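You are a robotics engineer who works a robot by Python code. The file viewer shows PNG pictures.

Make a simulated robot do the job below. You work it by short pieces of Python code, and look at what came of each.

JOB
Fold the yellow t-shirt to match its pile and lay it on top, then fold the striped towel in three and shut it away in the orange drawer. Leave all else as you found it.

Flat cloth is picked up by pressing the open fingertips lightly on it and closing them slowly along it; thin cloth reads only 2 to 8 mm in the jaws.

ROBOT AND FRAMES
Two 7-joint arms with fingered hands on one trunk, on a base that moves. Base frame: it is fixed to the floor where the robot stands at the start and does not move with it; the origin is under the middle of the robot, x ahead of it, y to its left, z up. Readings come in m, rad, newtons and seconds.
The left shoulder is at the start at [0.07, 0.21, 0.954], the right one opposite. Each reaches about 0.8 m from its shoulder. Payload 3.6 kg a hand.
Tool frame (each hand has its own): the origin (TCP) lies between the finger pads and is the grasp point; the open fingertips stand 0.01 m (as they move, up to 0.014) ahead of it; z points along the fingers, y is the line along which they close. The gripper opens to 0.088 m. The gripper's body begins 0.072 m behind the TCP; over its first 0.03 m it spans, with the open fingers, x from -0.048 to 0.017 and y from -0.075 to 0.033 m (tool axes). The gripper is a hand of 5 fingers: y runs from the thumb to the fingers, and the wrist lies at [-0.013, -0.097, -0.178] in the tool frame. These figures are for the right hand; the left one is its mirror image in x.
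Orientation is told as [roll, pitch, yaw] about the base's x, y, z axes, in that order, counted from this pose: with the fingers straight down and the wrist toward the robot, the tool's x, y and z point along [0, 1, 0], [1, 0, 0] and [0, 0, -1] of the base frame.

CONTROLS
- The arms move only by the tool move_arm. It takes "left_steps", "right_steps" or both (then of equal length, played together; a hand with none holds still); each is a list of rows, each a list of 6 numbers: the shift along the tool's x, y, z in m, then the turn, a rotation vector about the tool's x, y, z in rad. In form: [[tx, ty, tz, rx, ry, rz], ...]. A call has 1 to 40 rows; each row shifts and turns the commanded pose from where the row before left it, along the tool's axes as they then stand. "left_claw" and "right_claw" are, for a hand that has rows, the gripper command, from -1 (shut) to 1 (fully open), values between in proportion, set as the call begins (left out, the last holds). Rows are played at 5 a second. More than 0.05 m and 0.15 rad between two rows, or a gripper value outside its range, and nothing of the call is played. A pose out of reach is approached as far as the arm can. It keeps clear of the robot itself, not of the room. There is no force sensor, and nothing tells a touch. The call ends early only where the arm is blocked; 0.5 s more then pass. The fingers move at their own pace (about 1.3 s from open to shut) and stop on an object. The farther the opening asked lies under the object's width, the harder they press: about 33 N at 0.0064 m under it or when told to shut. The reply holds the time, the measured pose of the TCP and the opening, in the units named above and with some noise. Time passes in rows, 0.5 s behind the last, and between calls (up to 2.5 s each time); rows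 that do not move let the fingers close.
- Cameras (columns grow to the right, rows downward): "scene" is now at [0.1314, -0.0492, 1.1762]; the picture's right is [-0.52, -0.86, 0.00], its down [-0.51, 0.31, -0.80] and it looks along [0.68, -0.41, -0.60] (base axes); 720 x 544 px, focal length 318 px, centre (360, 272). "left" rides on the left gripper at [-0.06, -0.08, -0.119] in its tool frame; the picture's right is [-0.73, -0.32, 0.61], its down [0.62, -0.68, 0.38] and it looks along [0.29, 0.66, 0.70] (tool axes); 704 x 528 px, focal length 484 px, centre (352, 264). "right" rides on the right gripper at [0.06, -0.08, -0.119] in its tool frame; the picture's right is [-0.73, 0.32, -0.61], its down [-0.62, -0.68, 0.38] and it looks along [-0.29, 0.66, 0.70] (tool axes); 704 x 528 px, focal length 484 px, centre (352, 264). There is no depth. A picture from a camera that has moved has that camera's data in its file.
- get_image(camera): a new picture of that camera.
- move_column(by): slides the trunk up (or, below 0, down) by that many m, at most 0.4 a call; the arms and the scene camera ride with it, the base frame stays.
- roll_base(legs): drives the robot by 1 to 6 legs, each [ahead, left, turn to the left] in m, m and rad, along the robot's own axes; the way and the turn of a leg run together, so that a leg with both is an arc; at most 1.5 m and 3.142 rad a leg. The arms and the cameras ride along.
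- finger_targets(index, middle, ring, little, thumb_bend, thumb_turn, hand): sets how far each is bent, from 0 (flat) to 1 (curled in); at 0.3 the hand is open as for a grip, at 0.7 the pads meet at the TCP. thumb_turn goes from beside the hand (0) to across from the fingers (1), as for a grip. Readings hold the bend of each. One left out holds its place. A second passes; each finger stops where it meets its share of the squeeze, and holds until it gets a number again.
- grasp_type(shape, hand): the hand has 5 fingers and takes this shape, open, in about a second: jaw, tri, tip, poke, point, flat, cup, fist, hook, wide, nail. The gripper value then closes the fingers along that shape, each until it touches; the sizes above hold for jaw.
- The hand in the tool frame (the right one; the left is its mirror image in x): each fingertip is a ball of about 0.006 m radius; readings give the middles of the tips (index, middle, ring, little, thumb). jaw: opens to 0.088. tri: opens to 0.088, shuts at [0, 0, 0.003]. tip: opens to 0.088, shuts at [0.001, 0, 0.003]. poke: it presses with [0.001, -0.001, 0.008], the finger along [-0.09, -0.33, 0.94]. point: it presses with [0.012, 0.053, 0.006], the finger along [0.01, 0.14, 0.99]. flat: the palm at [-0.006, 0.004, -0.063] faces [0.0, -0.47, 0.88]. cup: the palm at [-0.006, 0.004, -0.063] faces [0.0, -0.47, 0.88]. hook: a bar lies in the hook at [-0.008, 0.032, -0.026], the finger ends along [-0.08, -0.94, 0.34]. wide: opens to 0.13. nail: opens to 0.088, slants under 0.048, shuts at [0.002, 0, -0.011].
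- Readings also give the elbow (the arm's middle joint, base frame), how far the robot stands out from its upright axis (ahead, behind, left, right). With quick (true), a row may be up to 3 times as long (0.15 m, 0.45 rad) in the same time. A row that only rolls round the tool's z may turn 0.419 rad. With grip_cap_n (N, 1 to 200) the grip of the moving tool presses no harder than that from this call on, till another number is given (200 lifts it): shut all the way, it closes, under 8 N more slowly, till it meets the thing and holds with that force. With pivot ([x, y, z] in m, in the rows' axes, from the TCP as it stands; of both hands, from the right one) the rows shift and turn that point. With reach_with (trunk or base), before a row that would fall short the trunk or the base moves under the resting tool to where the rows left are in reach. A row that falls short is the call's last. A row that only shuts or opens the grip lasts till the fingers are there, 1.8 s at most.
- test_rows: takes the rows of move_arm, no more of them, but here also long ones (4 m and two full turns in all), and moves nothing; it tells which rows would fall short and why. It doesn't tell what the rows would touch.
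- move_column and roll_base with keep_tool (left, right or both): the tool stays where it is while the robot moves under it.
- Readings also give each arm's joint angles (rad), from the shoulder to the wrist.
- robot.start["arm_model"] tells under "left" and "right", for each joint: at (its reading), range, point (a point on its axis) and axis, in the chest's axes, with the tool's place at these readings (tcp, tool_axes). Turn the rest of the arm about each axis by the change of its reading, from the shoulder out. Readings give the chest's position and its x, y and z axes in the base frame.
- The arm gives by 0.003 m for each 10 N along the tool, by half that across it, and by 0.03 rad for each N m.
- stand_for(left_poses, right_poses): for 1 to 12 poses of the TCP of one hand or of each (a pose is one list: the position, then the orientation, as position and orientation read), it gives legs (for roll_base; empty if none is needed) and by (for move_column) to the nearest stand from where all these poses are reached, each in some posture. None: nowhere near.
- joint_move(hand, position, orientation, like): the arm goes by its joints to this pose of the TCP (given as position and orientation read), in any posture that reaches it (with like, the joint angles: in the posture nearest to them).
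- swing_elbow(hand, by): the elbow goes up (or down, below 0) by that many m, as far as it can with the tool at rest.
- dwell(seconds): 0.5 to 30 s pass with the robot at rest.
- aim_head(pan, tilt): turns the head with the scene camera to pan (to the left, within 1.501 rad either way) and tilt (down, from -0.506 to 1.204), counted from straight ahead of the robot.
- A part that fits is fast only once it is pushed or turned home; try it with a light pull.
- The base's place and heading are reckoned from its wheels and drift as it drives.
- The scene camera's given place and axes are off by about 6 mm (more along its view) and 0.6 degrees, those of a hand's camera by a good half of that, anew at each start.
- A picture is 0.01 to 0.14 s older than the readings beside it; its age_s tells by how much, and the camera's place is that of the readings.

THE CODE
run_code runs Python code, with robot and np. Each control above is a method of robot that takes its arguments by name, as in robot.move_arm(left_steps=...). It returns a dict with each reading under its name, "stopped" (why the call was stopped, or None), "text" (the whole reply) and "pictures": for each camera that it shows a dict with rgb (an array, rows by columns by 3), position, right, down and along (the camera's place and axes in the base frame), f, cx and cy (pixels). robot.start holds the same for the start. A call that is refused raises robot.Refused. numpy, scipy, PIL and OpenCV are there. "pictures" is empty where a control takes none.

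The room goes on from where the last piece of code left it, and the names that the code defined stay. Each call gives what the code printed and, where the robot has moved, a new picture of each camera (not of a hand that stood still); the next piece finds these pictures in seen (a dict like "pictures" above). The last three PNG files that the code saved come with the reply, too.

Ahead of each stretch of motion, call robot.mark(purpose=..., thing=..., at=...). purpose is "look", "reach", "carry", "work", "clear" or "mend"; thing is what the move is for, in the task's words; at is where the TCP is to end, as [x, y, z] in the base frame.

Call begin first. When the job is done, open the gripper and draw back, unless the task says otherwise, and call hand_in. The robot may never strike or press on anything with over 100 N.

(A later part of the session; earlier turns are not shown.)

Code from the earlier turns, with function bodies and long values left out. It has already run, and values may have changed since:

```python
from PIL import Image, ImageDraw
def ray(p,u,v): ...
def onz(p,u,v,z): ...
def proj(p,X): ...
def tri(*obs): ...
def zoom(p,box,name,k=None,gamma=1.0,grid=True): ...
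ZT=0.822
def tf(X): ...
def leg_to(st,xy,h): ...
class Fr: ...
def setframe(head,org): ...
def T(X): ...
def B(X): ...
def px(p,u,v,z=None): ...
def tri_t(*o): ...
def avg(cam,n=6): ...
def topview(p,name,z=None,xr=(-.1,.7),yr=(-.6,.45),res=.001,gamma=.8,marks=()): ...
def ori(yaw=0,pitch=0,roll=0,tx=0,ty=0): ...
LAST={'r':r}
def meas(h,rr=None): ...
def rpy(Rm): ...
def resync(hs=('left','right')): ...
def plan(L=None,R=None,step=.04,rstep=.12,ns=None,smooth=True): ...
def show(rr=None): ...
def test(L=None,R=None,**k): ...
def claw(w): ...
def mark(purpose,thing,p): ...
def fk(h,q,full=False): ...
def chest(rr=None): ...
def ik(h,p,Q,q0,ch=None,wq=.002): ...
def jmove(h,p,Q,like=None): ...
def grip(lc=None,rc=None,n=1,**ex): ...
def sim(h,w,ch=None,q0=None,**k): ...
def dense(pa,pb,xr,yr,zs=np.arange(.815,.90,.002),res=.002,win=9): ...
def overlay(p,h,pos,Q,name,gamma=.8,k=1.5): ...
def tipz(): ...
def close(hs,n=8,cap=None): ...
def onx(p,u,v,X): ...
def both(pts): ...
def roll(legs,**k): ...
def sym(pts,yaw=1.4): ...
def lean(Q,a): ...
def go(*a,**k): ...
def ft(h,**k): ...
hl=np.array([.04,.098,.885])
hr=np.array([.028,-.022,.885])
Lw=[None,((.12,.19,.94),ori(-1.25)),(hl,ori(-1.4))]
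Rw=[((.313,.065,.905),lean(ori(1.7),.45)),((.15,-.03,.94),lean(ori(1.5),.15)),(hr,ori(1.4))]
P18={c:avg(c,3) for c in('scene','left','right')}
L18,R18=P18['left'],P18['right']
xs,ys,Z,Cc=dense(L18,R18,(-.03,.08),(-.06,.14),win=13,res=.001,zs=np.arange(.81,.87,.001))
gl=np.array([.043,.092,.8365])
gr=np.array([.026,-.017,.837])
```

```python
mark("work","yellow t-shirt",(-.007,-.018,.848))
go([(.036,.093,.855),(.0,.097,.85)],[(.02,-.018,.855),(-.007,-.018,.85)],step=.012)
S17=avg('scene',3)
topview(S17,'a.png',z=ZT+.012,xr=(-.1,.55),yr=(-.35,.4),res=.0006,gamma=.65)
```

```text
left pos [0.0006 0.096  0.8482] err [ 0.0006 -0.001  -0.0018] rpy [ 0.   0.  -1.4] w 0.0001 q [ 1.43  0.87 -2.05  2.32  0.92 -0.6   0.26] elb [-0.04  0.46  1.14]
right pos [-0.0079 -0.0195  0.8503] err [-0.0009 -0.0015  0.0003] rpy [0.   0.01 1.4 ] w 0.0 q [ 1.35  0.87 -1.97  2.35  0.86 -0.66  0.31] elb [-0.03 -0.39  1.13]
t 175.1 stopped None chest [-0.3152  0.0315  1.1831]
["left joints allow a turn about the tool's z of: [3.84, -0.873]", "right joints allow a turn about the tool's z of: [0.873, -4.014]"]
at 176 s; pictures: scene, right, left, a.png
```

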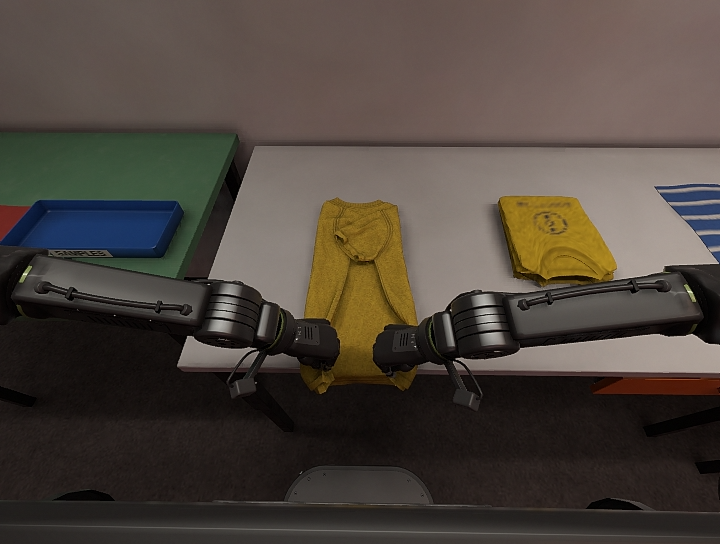

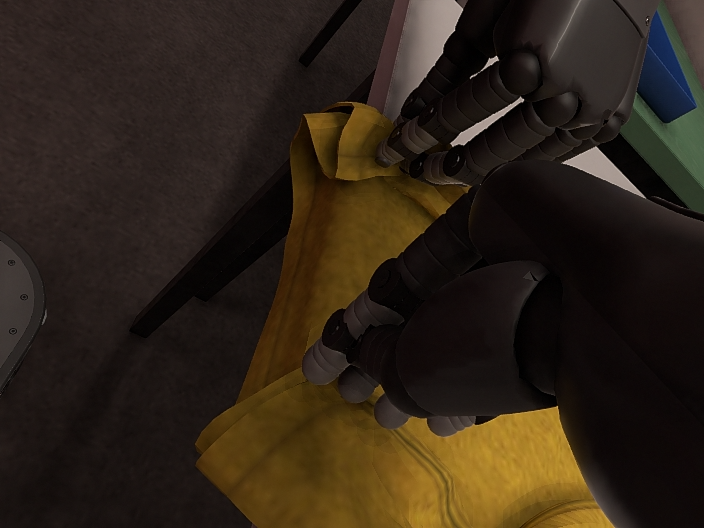

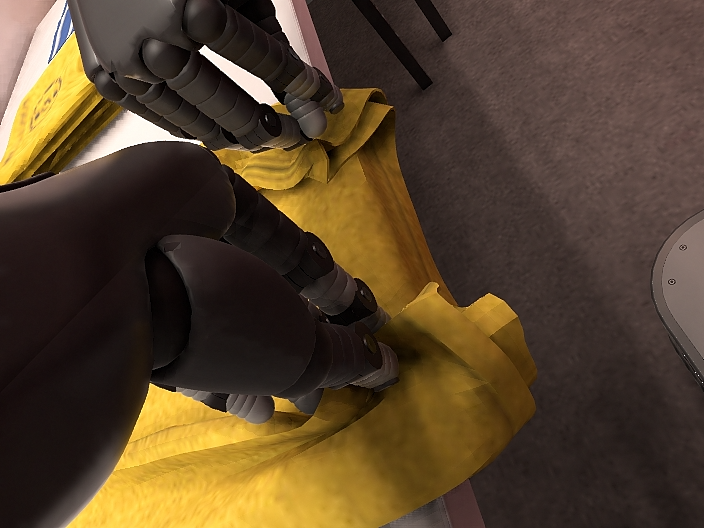

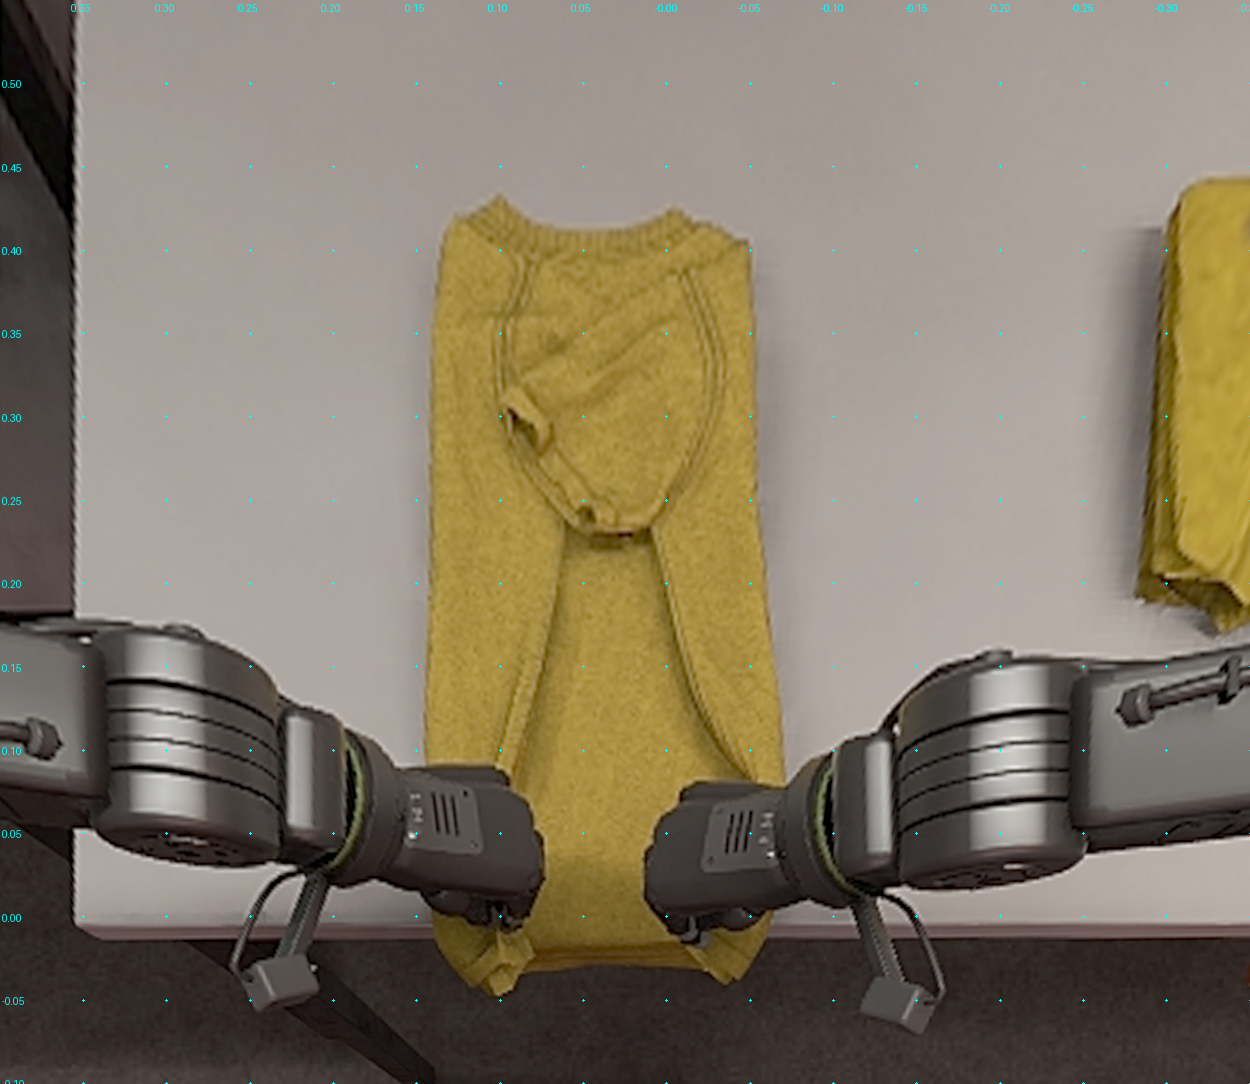

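```python
print(LAST['r']['right_fingertips'],LAST['r']['right_bend'])
mark("clear","yellow t-shirt",(.3,.2,.93))
grip(lc=claw(.03),n=3)
go(L=[((.005,.102,.895),ori(-1.4)),((.28,.2,.94),ori(-.6))],R=[(.0,-.02,.875),(.026,-.02,.88)],step=[.02,.045],quiet=True)
mark("mend","yellow t-shirt",(.026,-.02,.88))
ft('right',thumb_bend=.92,index=.5,middle=.7)
ft('right',middle=.45,index=.45,ring=.45,little=.45)
ft('right',thumb_bend=.45,thumb_turn=1.)
S17=avg('scene',3)
topview(S17,'a.png',z=ZT+.012,xr=(-.1,.55),yr=(-.35,.4),res=.0006,gamma=.65)
```

```text
[[0.0052, -0.0054, 0.001], [-0.01, 0.0018, 0.003], [-0.0234, 0.0003, 0.0013], [-0.0361, 0.0026, -0.0097], [-0.0019, 0.0111, -0.0023]] [0.73, 0.71, 0.71, 0.71, 0.73, 1.0]
left pos [0.0007 0.0957 0.8484] err [ 0.0007 -0.0013 -0.0016] rpy [ 0.    0.01 -1.4 ] w 0.0281 q [ 1.43  0.86 -2.05  2.32  0.92 -0.6   0.26] elb [-0.04  0.46  1.14]
right pos [-0.0079 -0.0196  0.8502] err [-0.0009 -0.0016  0.0002] rpy [0.   0.01 1.4 ] w 0.0 q [ 1.35  0.87 -1.97  2.35  0.86 -0.66  0.31] elb [-0.03 -0.39  1.13]
t 177.2 stopped None chest [-0.3152  0.0314  1.1831]
["left joints allow a turn about the tool's z of: [3.84, -0.873]"]
{'thumb_bend': 0.92, 'index': 0.5, 'middle': 0.7} [[0.0042, 0.0017, -0.0011], [-0.01, 0.0043, 0.0016], [-0.0222, 0.0021, 0.0005], [-0.0365, 0.004, -0.0095], [-0.0004, 0.0205, -0.0119]] [0.73, 0.71, 0.71, 0.71, 0.86, 1.0] None
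{'middle': 0.45, 'index': 0.45, 'ring': 0.45, 'little': 0.45} [[0.0051, 0.032, 0.0041], [-0.009, 0.0332, 0.0032], [-0.0224, 0.0324, 0.0012], [-0.0351, 0.035, -0.0102], [0.0049, 0.0235, -0.0163]] [0.46, 0.45, 0.45, 0.45, 0.97, 0.85] None
{'thumb_bend': 0.45, 'thumb_turn': 1.0} [[0.0049, 0.0336, 0.0034], [-0.009, 0.0332, 0.0032], [-0.0224, 0.0324, 0.0012], [-0.0362, 0.0353, -0.0105], [0.0002, -0.0333, 0.0036]] [0.45, 0.45, 0.45, 0.45, 0.44, 0.99] None
at 185 s; pictures: scene, right, left, a.png
```

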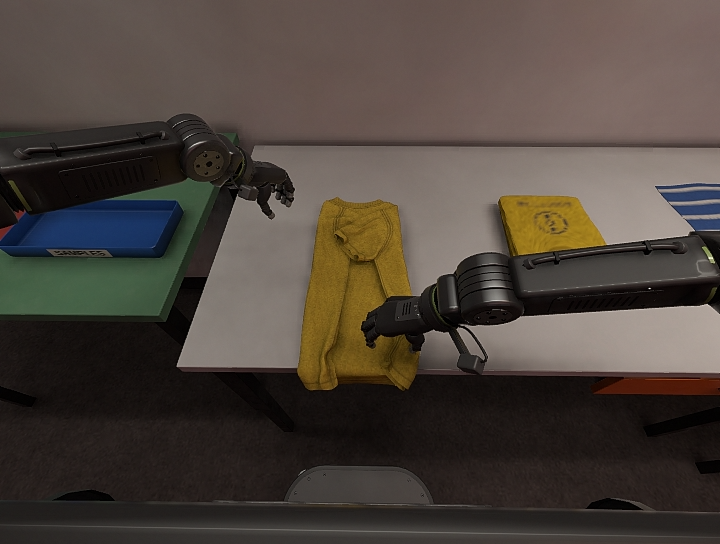

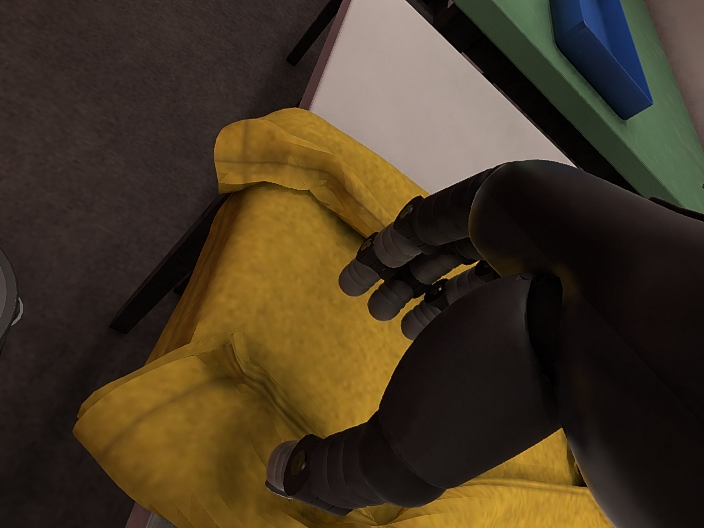

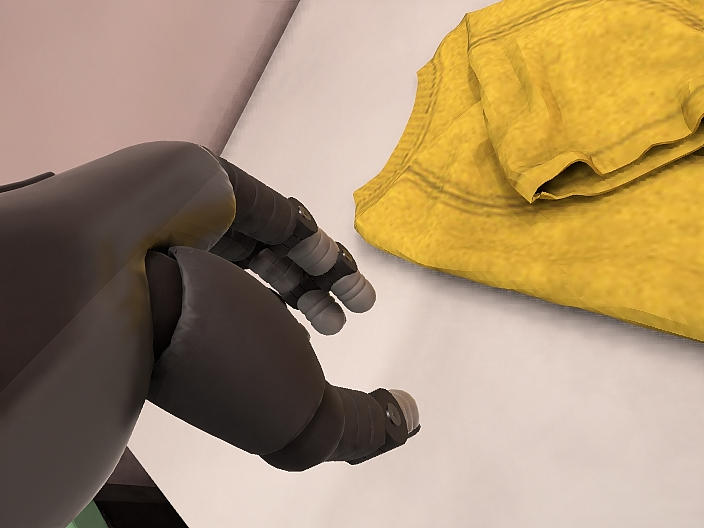

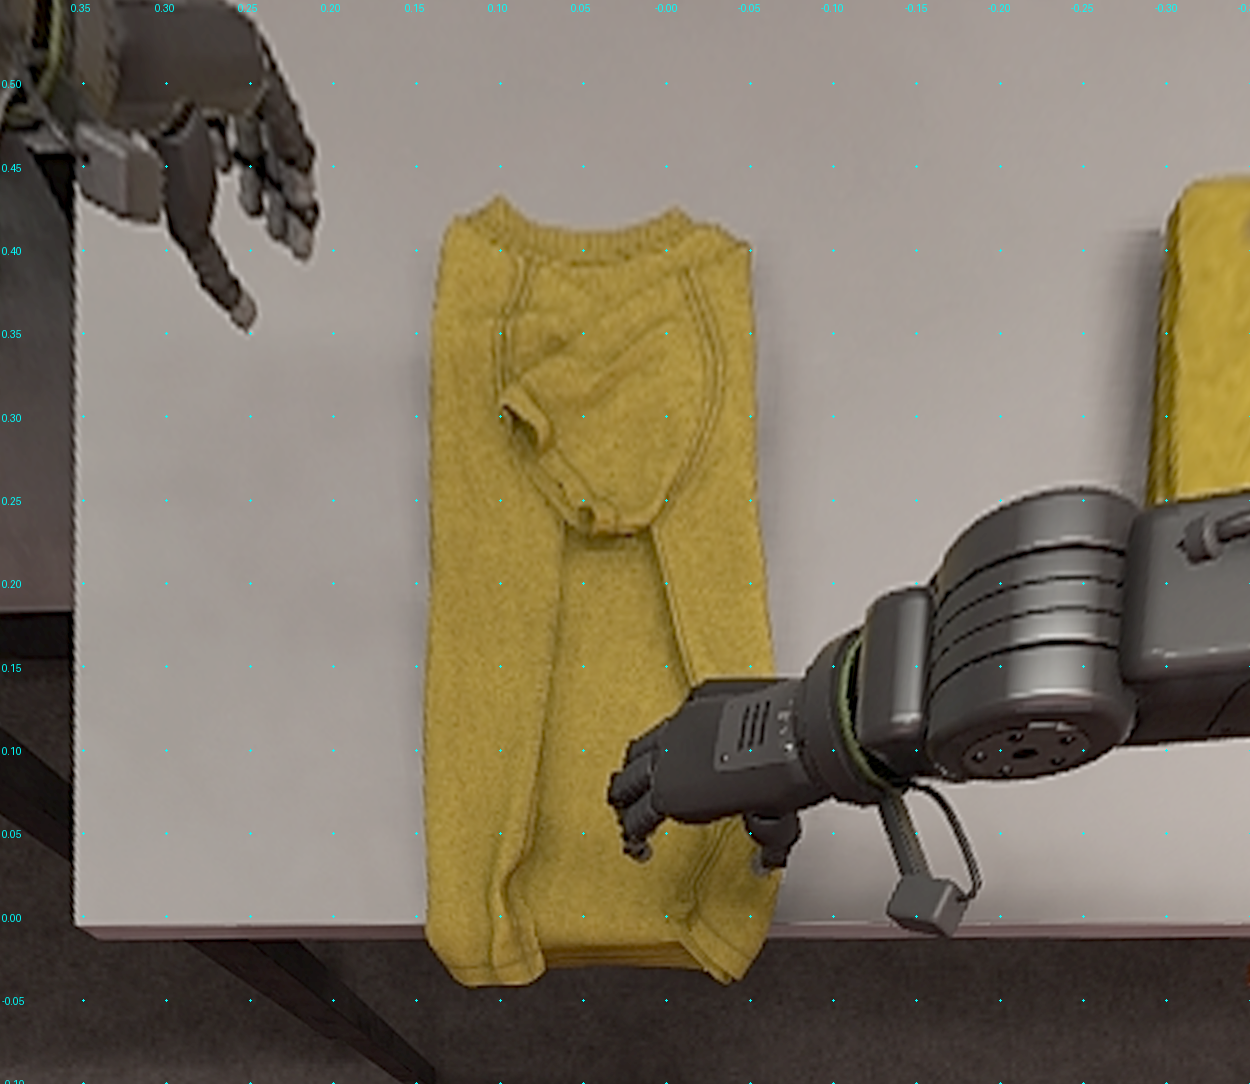

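```python
gr=np.array([.022,-.022,.8345])
mark("mend","yellow t-shirt",gr)
go(R=[gr],rc=claw(.04),step=.016,quiet=True);tipz()
close('r',n=7,cap=12);print(LAST['r']['right_fingertips'])
```

```text
left tip bottoms [0.9306 0.9319 0.935  0.9452 0.932 ] bend [0.56, 0.56, 0.56, 0.56, 0.58, 1.0]
right tip bottoms [0.8253 0.8257 0.8272 0.8383 0.8268] bend [0.54, 0.53, 0.54, 0.54, 0.53, 1.0]
left pos [0.2796 0.1994 0.9408] err [-0.0004 -0.0006  0.0008] rpy [ 0.01 -0.   -0.6 ] w 0.0279 q [ 1.64  0.79 -1.87  1.61  1.42 -0.69  0.3 ] elb [-0.02  0.44  1.19]
right pos [ 0.0213 -0.023   0.8346] err [-0.0007 -0.001   0.0001] rpy [0.   0.01 1.4 ] w 0.0077 q [ 1.37  0.85 -1.99  2.23  0.96 -0.59  0.2 ] elb [-0.02 -0.39  1.13]
t 187.7 stopped None chest [-0.3141  0.0321  1.1826]
["right joints allow a turn about the tool's z of: [1.047, -0.175]"]
[[0.0051, 0.0083, 0.0029], [-0.0091, 0.0084, 0.0028], [-0.0228, 0.0041, 0.0001], [-0.0363, 0.0057, -0.0105], [0.0014, -0.0051, 0.0001]]
at 188 s; pictures: scene, right
```

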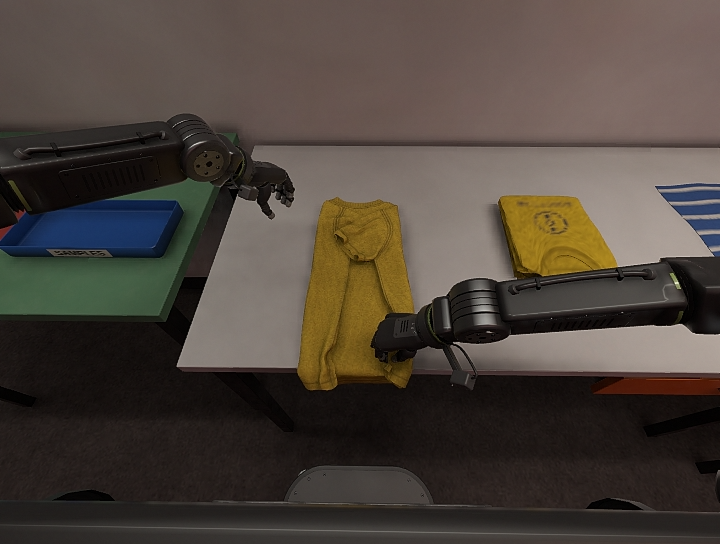

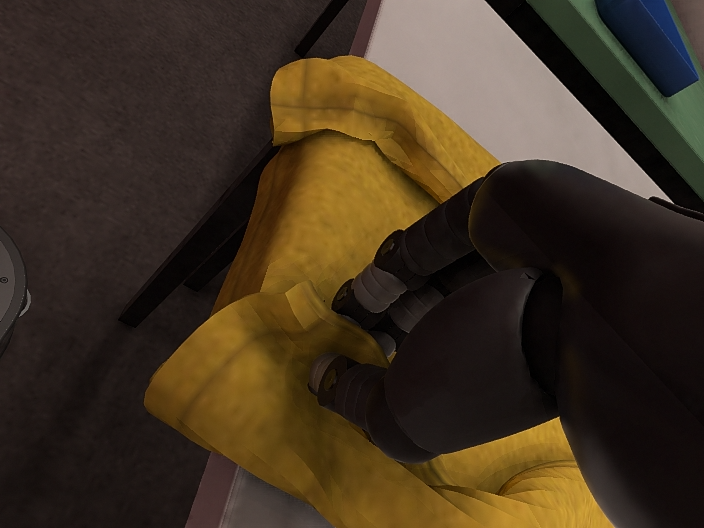

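```python
mark("work","yellow t-shirt",(-.003,-.017,.848))
go(R=[(.018,-.021,.852),(-.003,-.017,.848)],step=.011)
mark("clear","yellow t-shirt",(0,-.02,.9))
grip(rc=claw(.03),n=3)
Rw=[((.0,-.017,.895),ori(1.4)),((.2,-.07,.94),ori(1.1)),((.34,-.07,.92),ori(.8))]
Lw=[None,None,((.34,.16,.92),ori(-.8))]
test(Lw,Rw)
mark("reach","yellow t-shirt",Rw[-1][0])
go(Lw,Rw,step=[.02,.045,.04])
P19={c:avg(c,3) for c in('scene','left','right')}
topview(P19['scene'],'a.png',z=ZT+.012,xr=(-.1,.55),yr=(-.35,.4),res=.0006,gamma=.65)
```

```text
left pos [0.2794 0.1994 0.9409] err [-0.0006 -0.0006  0.0009] rpy [ 0.01 -0.   -0.6 ] w 0.0279 q [ 1.64  0.79 -1.87  1.61  1.42 -0.69  0.3 ] elb [-0.02  0.44  1.19]
right pos [-0.0027 -0.0166  0.8471] err [ 0.0003  0.0004 -0.0009] rpy [-0.   0.   1.4] w 0.0054 q [ 1.34  0.86 -1.96  2.33  0.87 -0.66  0.3 ] elb [-0.03 -0.39  1.12]
t 189.1 stopped None chest [-0.3143  0.032   1.1826]
["right joints allow a turn about the tool's z of: [0.873, -4.014]"]
left pos [0.2796 0.1994 0.9408] err [-0.0004 -0.0006  0.0008] rpy [ 0.01 -0.   -0.6 ] w 0.0279 q [ 1.64  0.79 -1.87  1.61  1.42 -0.69  0.3 ] elb [-0.02  0.44  1.19]
right pos [-0.0025 -0.0165  0.847 ] err [ 0.0005  0.0005 -0.001 ] rpy [0.   0.01 1.4 ] w 0.0314 q [ 1.34  0.86 -1.96  2.33  0.87 -0.66  0.3 ] elb [-0.03 -0.39  1.12]
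t 190.6 stopped None chest [-0.3141  0.0321  1.1826]
["right joints allow a turn about the tool's z of: [0.873, -4.014]"]
12 rows: every row is in reach
left fingertips at the last pose, as now bent (base frame): [[1.577, 0.12, 0.916], [1.591, 0.119, 0.917], [1.605, 0.117, 0.921], [1.618, 0.114, 0.931], [1.586, 0.163, 0.917]]
right fingertips at the last pose, as now bent (base frame): [[1.43, -0.004, 0.916], [1.429, -0.018, 0.916], [1.428, -0.032, 0.919], [1.429, -0.045, 0.929], [1.387, -0.006, 0.917]]
left pos [0.3408 0.1585 0.9203] err [ 0.0008 -0.0015  0.0003] rpy [ 0.   0.  -0.8] w 0.0279 q [ 1.5   0.53 -1.72  1.15  1.75 -0.74 -0.28] elb [0.03 0.38 1.16]
right pos [ 0.3391 -0.0702  0.9205] err [-0.0009 -0.0002  0.0005] rpy [0.   0.   0.81] w 0.0314 q [ 1.52  0.52 -1.76  1.18  1.74 -0.72 -0.21] elb [ 0.04 -0.3   1.16]
t 193.8 stopped None chest [-0.3134  0.0328  1.1815]
["left joints allow a turn about the tool's z of: [0.698, -2.094]", "right joints allow a turn about the tool's z of: [2.094, -0.698]"]
at 194 s; pictures: scene, right, left, a.png
```

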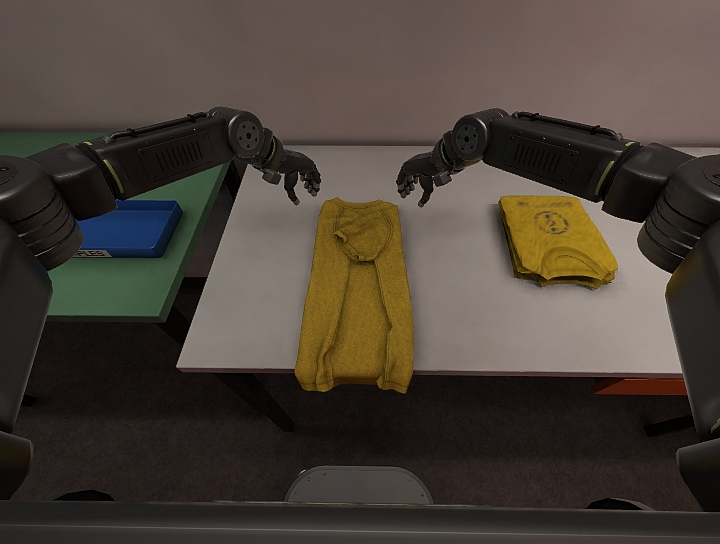

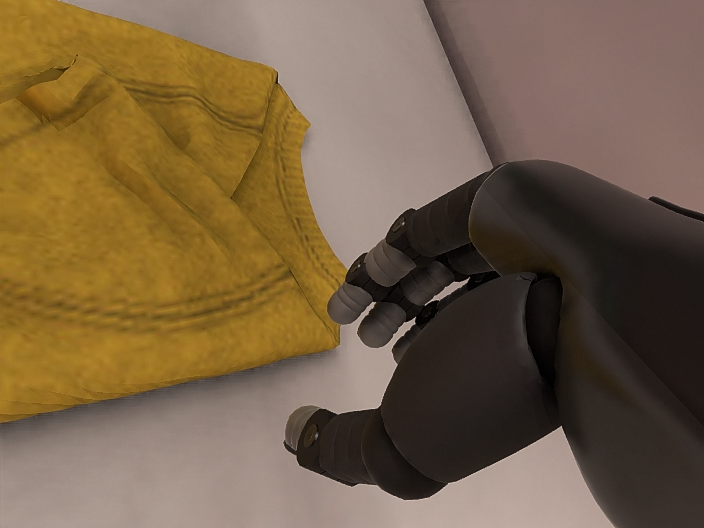

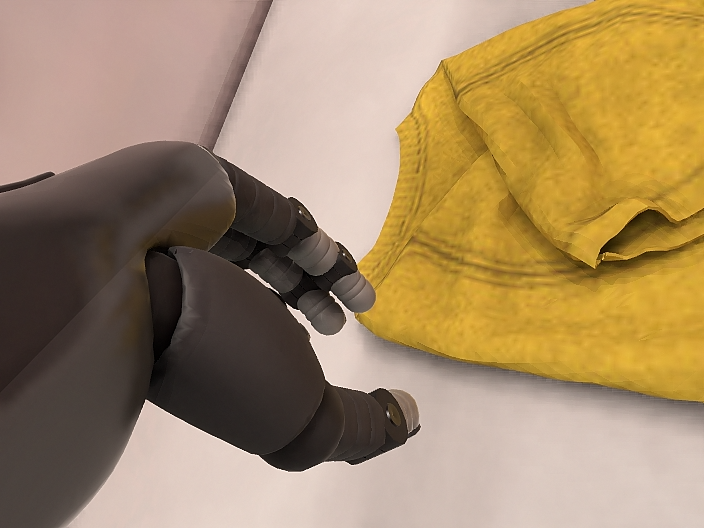

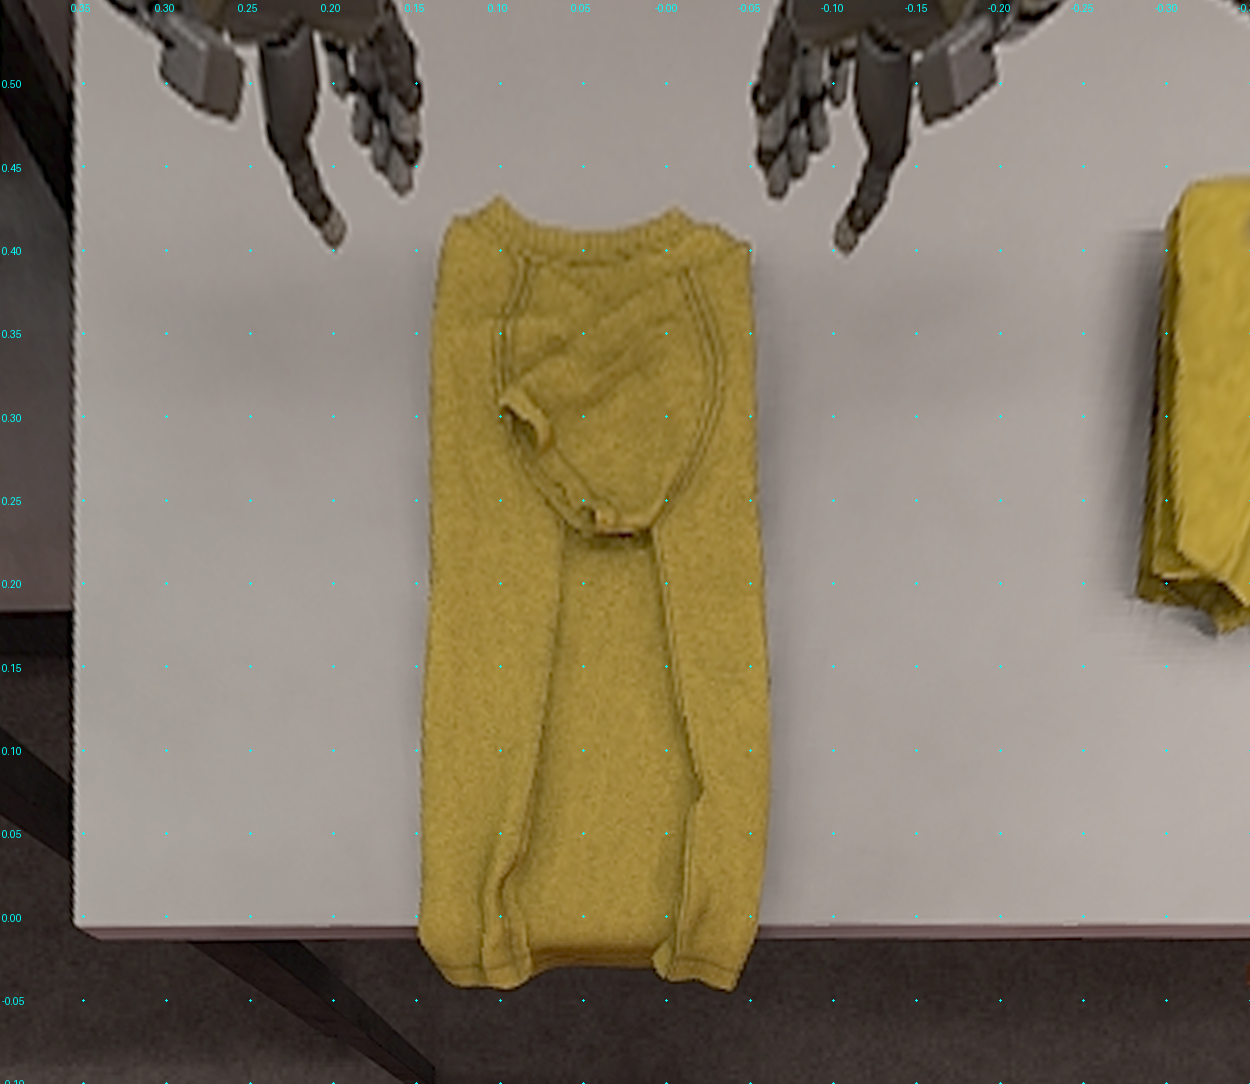

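```python
L19,R19=P19['left'],P19['right']
print('neck L',px(R19,310,124,ZT+.006),'corner L',px(R19,278,71,ZT+.012),px(L19,356,316,ZT+.008))
print('neck R',tri_t((L19,396,129),(P19['scene'],379,199.5)),'corner R',px(R19,340,346,ZT+.008),px(L19,443,60,ZT+.014))
gl=np.array([.410,.110,.8315]);gr=np.array([.402,-.026,.8315]);Ql,Qr=ori(-.45),ori(.45)
sv=dict(LAST['r']);LAST['r']=dict(sv)
for h,sg in(('left',-1),('right',1)):LAST['r'][h+'_fingertips']=[[sg*.005,.031,.003],[-sg*.009,.031,.003],[-sg*.023,.031,0],[-sg*.036,.033,-.01],[0,-.031,.003]]
overlay(L19,'left',gl,Ql,'a.png');overlay(R19,'right',gr,Qr,'b.png');LAST['r']=sv
test([(gl+[0,0,.03],Ql),gl],[(gr+[0,0,.03],Qr),gr])
c,C=chest()
for dx in(-.2,-.25):
  q=np.array(LAST['r']['right_joint angles'])
  for p,Q in[((.25+dx,-.026,.935),ori(.4,-.6)),((-.025,-.026,.86),ori(.35,-1.)),((-.08,-.026,.83),ori(.3,-1.2)),((-.012,-.026,.828),ori(.3,-1.2)),((-.012,-.026,1.1),ori(.3,-.9))]:
    q,e=ik('right',np.array(p),Q,q,(c+[dx,0,0],C));print(dx,p,q.round(2),round(e,3))
```

```text
neck L [0.4403 0.0995 0.828 ] corner L [0.4202 0.1331 0.834 ] [0.428  0.1265 0.83  ]
neck R (array([ 0.4413, -0.0073,  0.8225]), [array([4.9, 2.4]), array([ 0.3, -1.5])]) corner R [ 0.4131 -0.0535  0.83  ] [ 0.4109 -0.0469  0.836 ]
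4 rows: left hand would fall short: row 4 (row 4: the arm is stretched; short by 0.019 m and 0.0 rad; the last pose is in reach with the trunk moved by -0.05 m; with reach_with the robot looks for a place from which the rows are in reach)
left fingertips at the last pose, as now bent (base frame): [[1.592, 0.034, 0.828], [1.606, 0.037, 0.829], [1.62, 0.04, 0.832], [1.632, 0.042, 0.842], [1.586, 0.076, 0.829]]
right fingertips at the last pose, as now bent (base frame): [[1.504, -0.031, 0.828], [1.498, -0.043, 0.828], [1.492, -0.056, 0.831], [1.489, -0.069, 0.841], [1.462, -0.018, 0.829]]
-0.2 (0.04999999999999999, -0.026, 0.935) [ 0.53  0.6  -0.82  2.    0.06 -0.83  0.77] 0.0
-0.2 (-0.025, -0.026, 0.86) [ 0.26  0.68 -1.08  1.92 -1.29 -0.74  1.86] 0.0
-0.2 (-0.08, -0.026, 0.83) [ 0.19  0.64 -1.24  1.77 -1.74 -1.05  2.17] 0.0
-0.2 (-0.012, -0.026, 0.828) [ 0.32  0.57 -1.21  1.61 -1.7  -0.96  2.26] 0.0
-0.2 (-0.012, -0.026, 1.1) [ 1.03  0.82 -1.2   2.44 -0.16 -1.24  1.31] 0.0
-0.25 (0.0, -0.026, 0.935) [ 0.53  0.6  -0.82  2.    0.06 -0.83  0.77] 0.0
-0.25 (-0.025, -0.026, 0.86) [ 0.34  0.61 -1.03  1.77 -1.27 -0.64  1.9 ] 0.0
-0.25 (-0.08, -0.026, 0.83) [ 0.27  0.59 -1.2   1.66 -1.71 -0.97  2.23] 0.0
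-0.25 (-0.012, -0.026, 0.828) [ 0.41  0.51 -1.18  1.45 -1.71 -0.89  2.35] 0.0
-0.25 (-0.012, -0.026, 1.1) [ 1.14  0.81 -1.27  2.26 -0.13 -1.11  1.37] 0.0
at 194 s; pictures: scene, a.png, b.png
```

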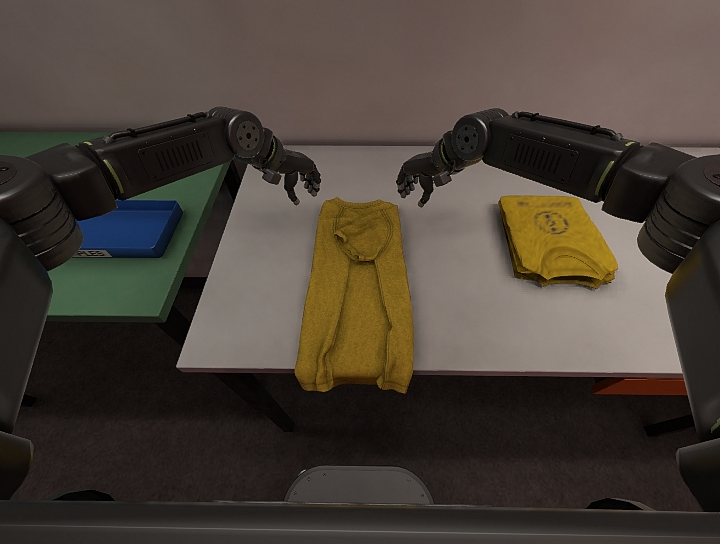

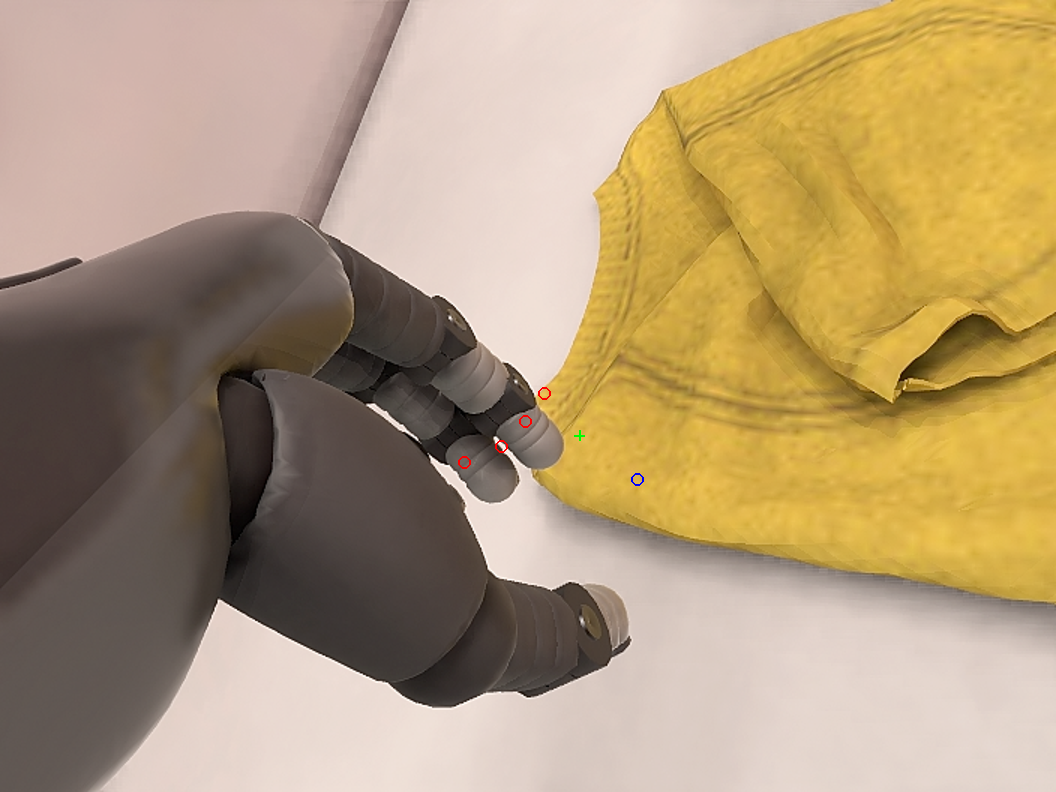

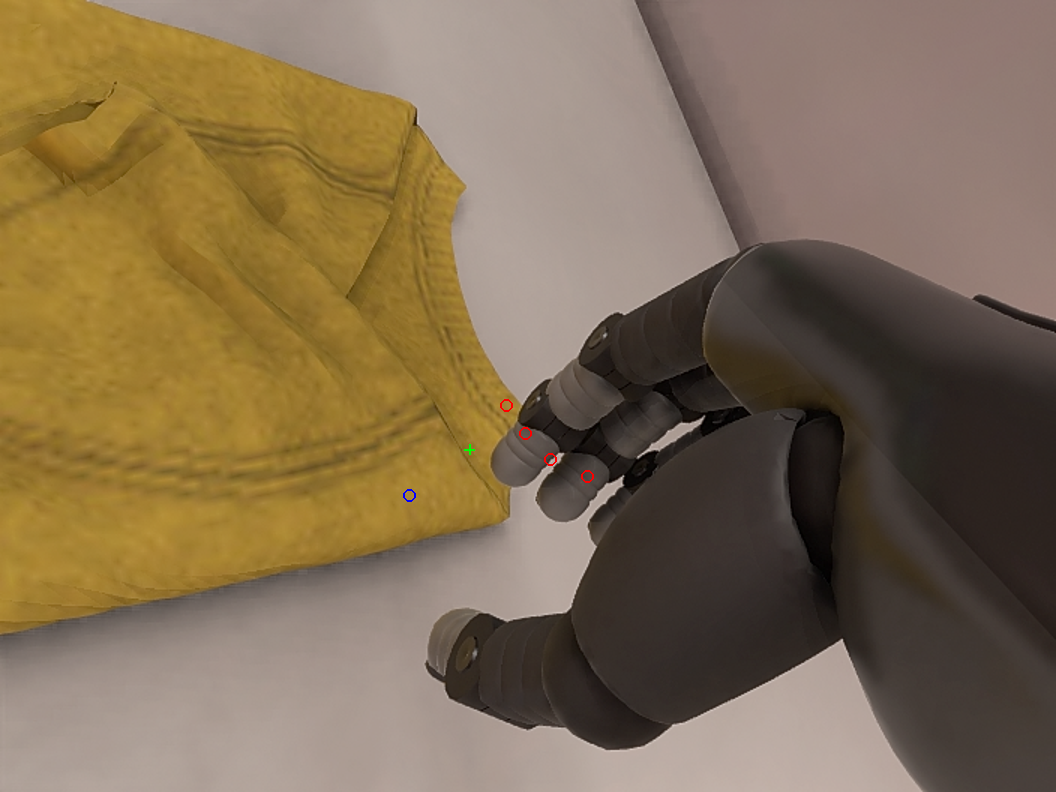

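```python
gl=np.array([.417,.111,.8315]);gr=np.array([.410,-.029,.8315])
test([(gl+[0,0,.10],Ql),gl+[0,0,.07]],[(gr+[0,0,.10],Qr),gr+[0,0,.07]])
mark("reach","yellow t-shirt",gr)
go([(gl+[0,0,.10],Ql)],[(gr+[0,0,.10],Qr)],lc=claw(.058),rc=claw(.058),step=.03,quiet=True)
def column(by,**k):
    z0=LAST['r']['trunk travel left (down, up)'][0];LAST['r']=robot.move_column(by=by,**k)
    if 'keep_tool' not in k: resync()
    show()
column(-.075)
go([gl],[gr],step=.012,quiet=True);tipz()
Image.fromarray(np.hstack([robot.get_image(camera=c_)['pictures'][c_]['rgb'] for c_ in('left','right')])).save('a.png')
```

```text
4 rows: every row is in reach
left fingertips at the last pose, as now bent (base frame): [[1.597, 0.029, 0.898], [1.611, 0.032, 0.899], [1.624, 0.035, 0.902], [1.637, 0.037, 0.912], [1.591, 0.072, 0.899]]
right fingertips at the last pose, as now bent (base frame): [[1.507, -0.039, 0.898], [1.501, -0.051, 0.898], [1.495, -0.064, 0.901], [1.492, -0.077, 0.911], [1.465, -0.026, 0.899]]
left pos [0.4162 0.109  0.857 ] err [0. 0. 0.] rpy [ 0.01 -0.   -0.45] w 0.0605 q [ 1.5   0.14 -1.76  0.59  1.7  -0.75 -0.02] elb [0.06 0.26 1.08]
right pos [ 0.4097 -0.0304  0.8564] err [0. 0. 0.] rpy [-0.   -0.    0.45] w 0.0567 q [ 1.53  0.18 -1.83  0.7   1.69 -0.72  0.11] elb [ 0.06 -0.2   1.09]
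t 197.7 stopped None chest [-0.3126  0.0311  1.1085]
left tip bottoms [0.8222 0.8233 0.8259 0.8378 0.823 ] bend [0.43, 0.44, 0.43, 0.44, 0.43, 0.99]
right tip bottoms [0.8227 0.8223 0.8259 0.836  0.8238] bend [0.44, 0.44, 0.44, 0.46, 0.45, 0.99]
at 199 s; pictures: scene, right, left, a.png
```

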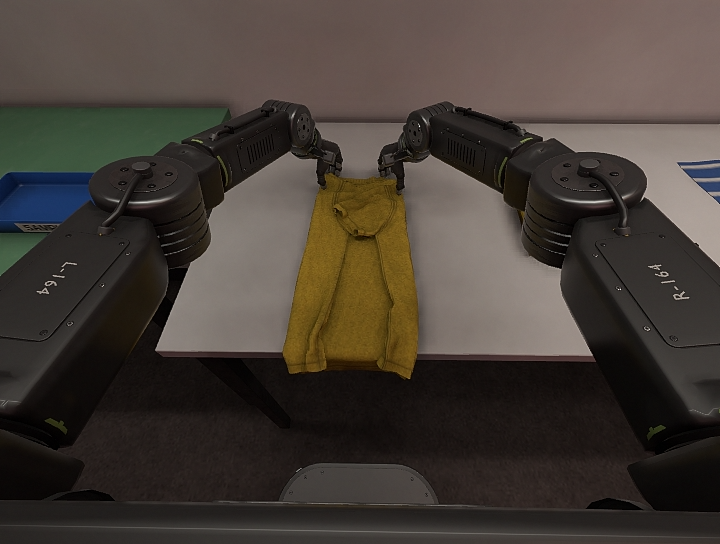

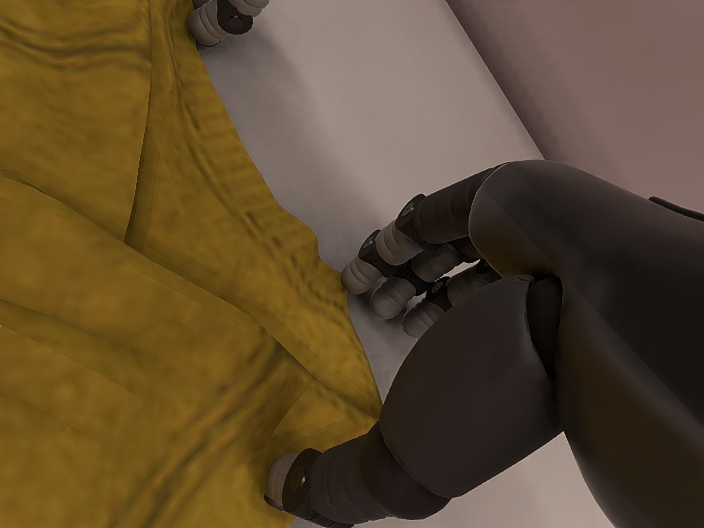

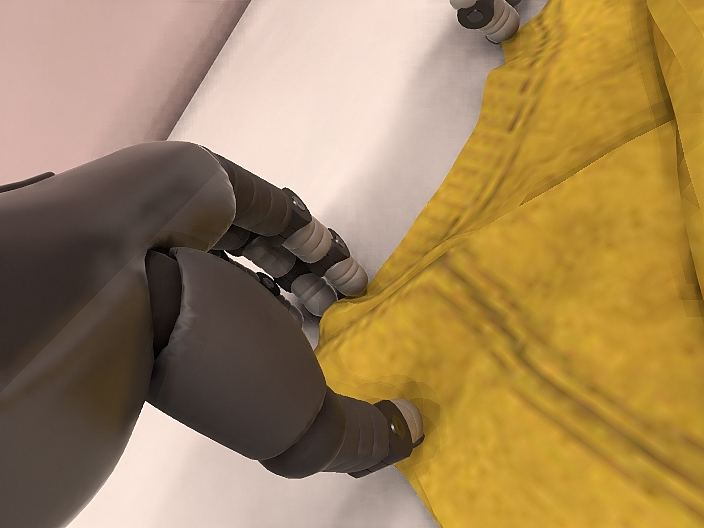

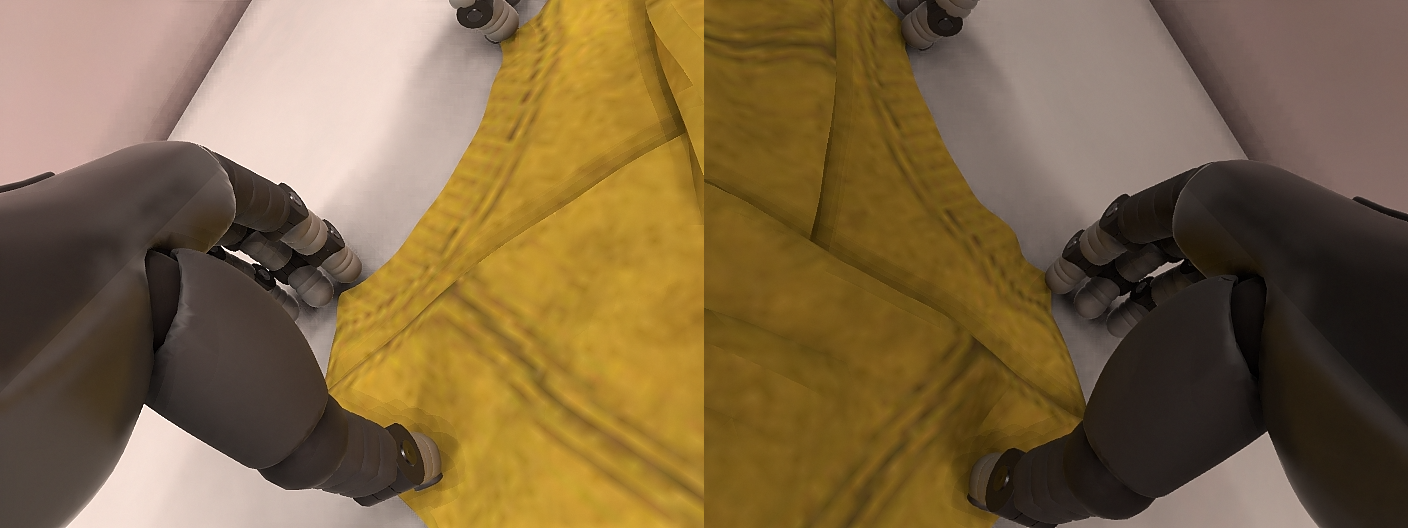

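```python
mark("work","yellow t-shirt",gr)
go([gl-Ql[:,1]*.012,None],[gr-Qr[:,1]*.012,None],lc=-1,rc=-1,ns=[5,3],extra={'grip_cap_n':14});tipz()
print(LAST['r']['left_fingertips'],LAST['r']['right_fingertips'])
```

```text
left pos [0.4064 0.1174 0.8314] err [ 0.0002  0.0011 -0.0001] rpy [ 0.01 -0.   -0.45] w 0.0081 q [ 1.47  0.19 -1.78  0.69  1.65 -0.7   0.05] elb [0.05 0.28 1.07]
right pos [ 0.4013 -0.0336  0.8341] err [0.0021 0.0006 0.0026] rpy [-0.    0.    0.45] w 0.0046 q [ 1.5   0.21 -1.85  0.77  1.63 -0.68  0.16] elb [ 0.06 -0.21  1.08]
t 201.5 stopped None chest [-0.3137  0.0312  1.1101]
["left joints allow a turn about the tool's z of: [0.175, -1.047]", "right joints allow a turn about the tool's z of: [1.047, -0.175]"]
left tip bottoms [0.8216 0.8219 0.8249 0.8354 0.8254] bend [0.65, 0.68, 0.7, 0.71, 0.68, 1.0]
right tip bottoms [0.8243 0.8255 0.8285 0.8379 0.825 ] bend [0.69, 0.69, 0.72, 0.71, 0.66, 1.0]
[[-0.0058, 0.0118, 0.0038], [0.0086, 0.0079, 0.0036], [0.0227, 0.0051, 0.0007], [0.0361, 0.0057, -0.0097], [-0.0015, -0.0037, 0.0]] [[0.005, 0.0053, 0.0038], [-0.0087, 0.0071, 0.0026], [-0.0246, 0.0016, -0.0004], [-0.036, 0.0059, -0.0098], [-0.0004, -0.0156, 0.0031]]
at 202 s; pictures: scene, right, left
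```

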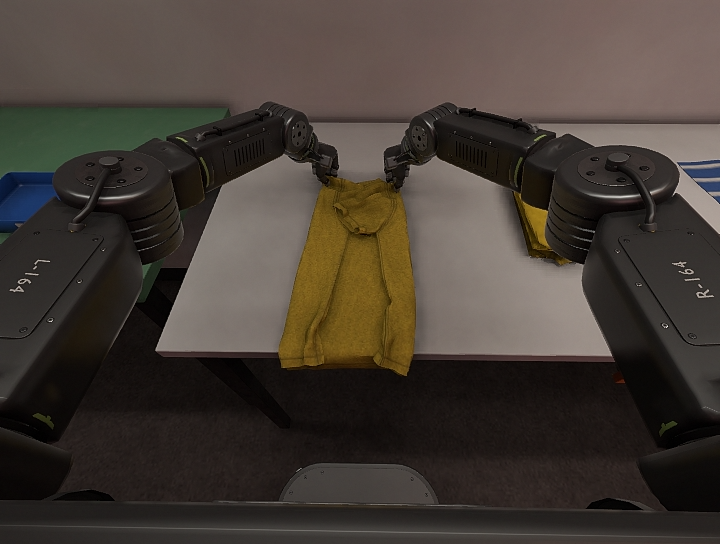

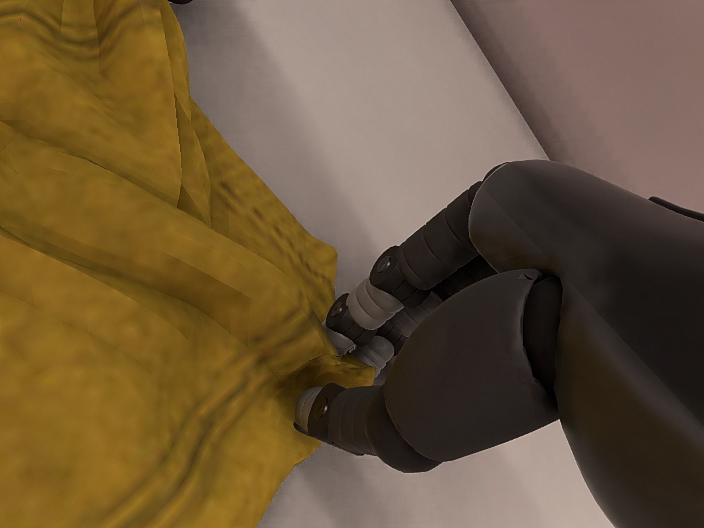

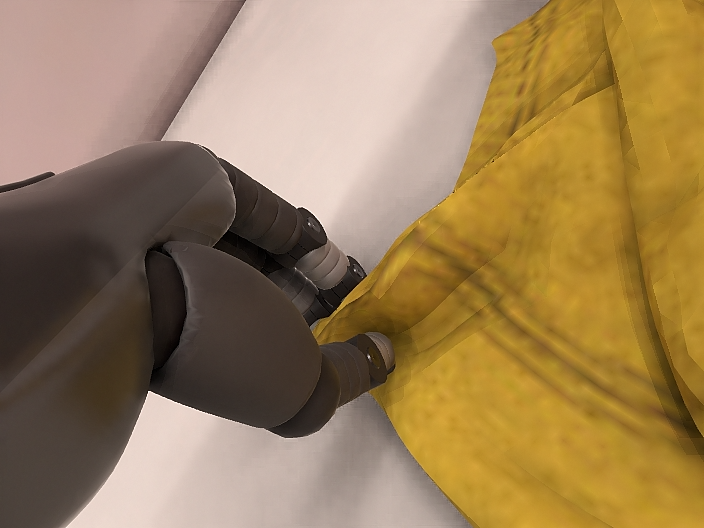

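```python
yl,yr_=.118,-.034
def two(pts,yl_=None,yr2=None,dx=0.003):
    a,b=(yl if yl_ is None else yl_),(yr_ if yr2 is None else yr2)
    return [((x+dx,a,z),ori(-yw,pt)) for x,z,pt,yw in pts],[((x-dx,b,z),ori(yw,pt)) for x,z,pt,yw in pts]
H1=[(.39,.87,-.15,.45),(.33,.915,-.4,.42),(.24,.935,-.6,.4)]
test(*two(H1),step=.02)
mark("work","yellow t-shirt",(-.025,yr_,.86))
go(*two(H1),step=.02)
```

```text
12 rows: every row is in reach
left fingertips at the last pose, as now bent (base frame): [[1.489, 0.176, 0.939], [1.503, 0.184, 0.937], [1.515, 0.192, 0.936], [1.526, 0.2, 0.946], [1.488, 0.191, 0.933]]
right fingertips at the last pose, as now bent (base frame): [[1.375, 0.098, 0.933], [1.37, 0.085, 0.934], [1.359, 0.073, 0.935], [1.35, 0.065, 0.944], [1.365, 0.095, 0.928]]
left pos [0.2426 0.1197 0.9346] err [-0.0004  0.0017 -0.0004] rpy [-0.  -0.6 -0.4] w 0.0074 q [ 1.41  0.89 -1.66  2.13  0.12 -0.85  1.45] elb [-0.04  0.47  1.07]
right pos [ 0.2375 -0.0332  0.9356] err [0.0005 0.0008 0.0006] rpy [ 0.   -0.59  0.41] w 0.0 q [ 1.49  0.86 -1.74  2.16  0.11 -0.91  1.52] elb [-0.02 -0.39  1.08]
t 206.3 stopped None chest [-0.3139  0.0313  1.1066]
["left joints allow a turn about the tool's z of: [5.76, -0.698]", "right joints allow a turn about the tool's z of: [0.524, -5.76]"]
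at 206 s; pictures: scene, right, left
```

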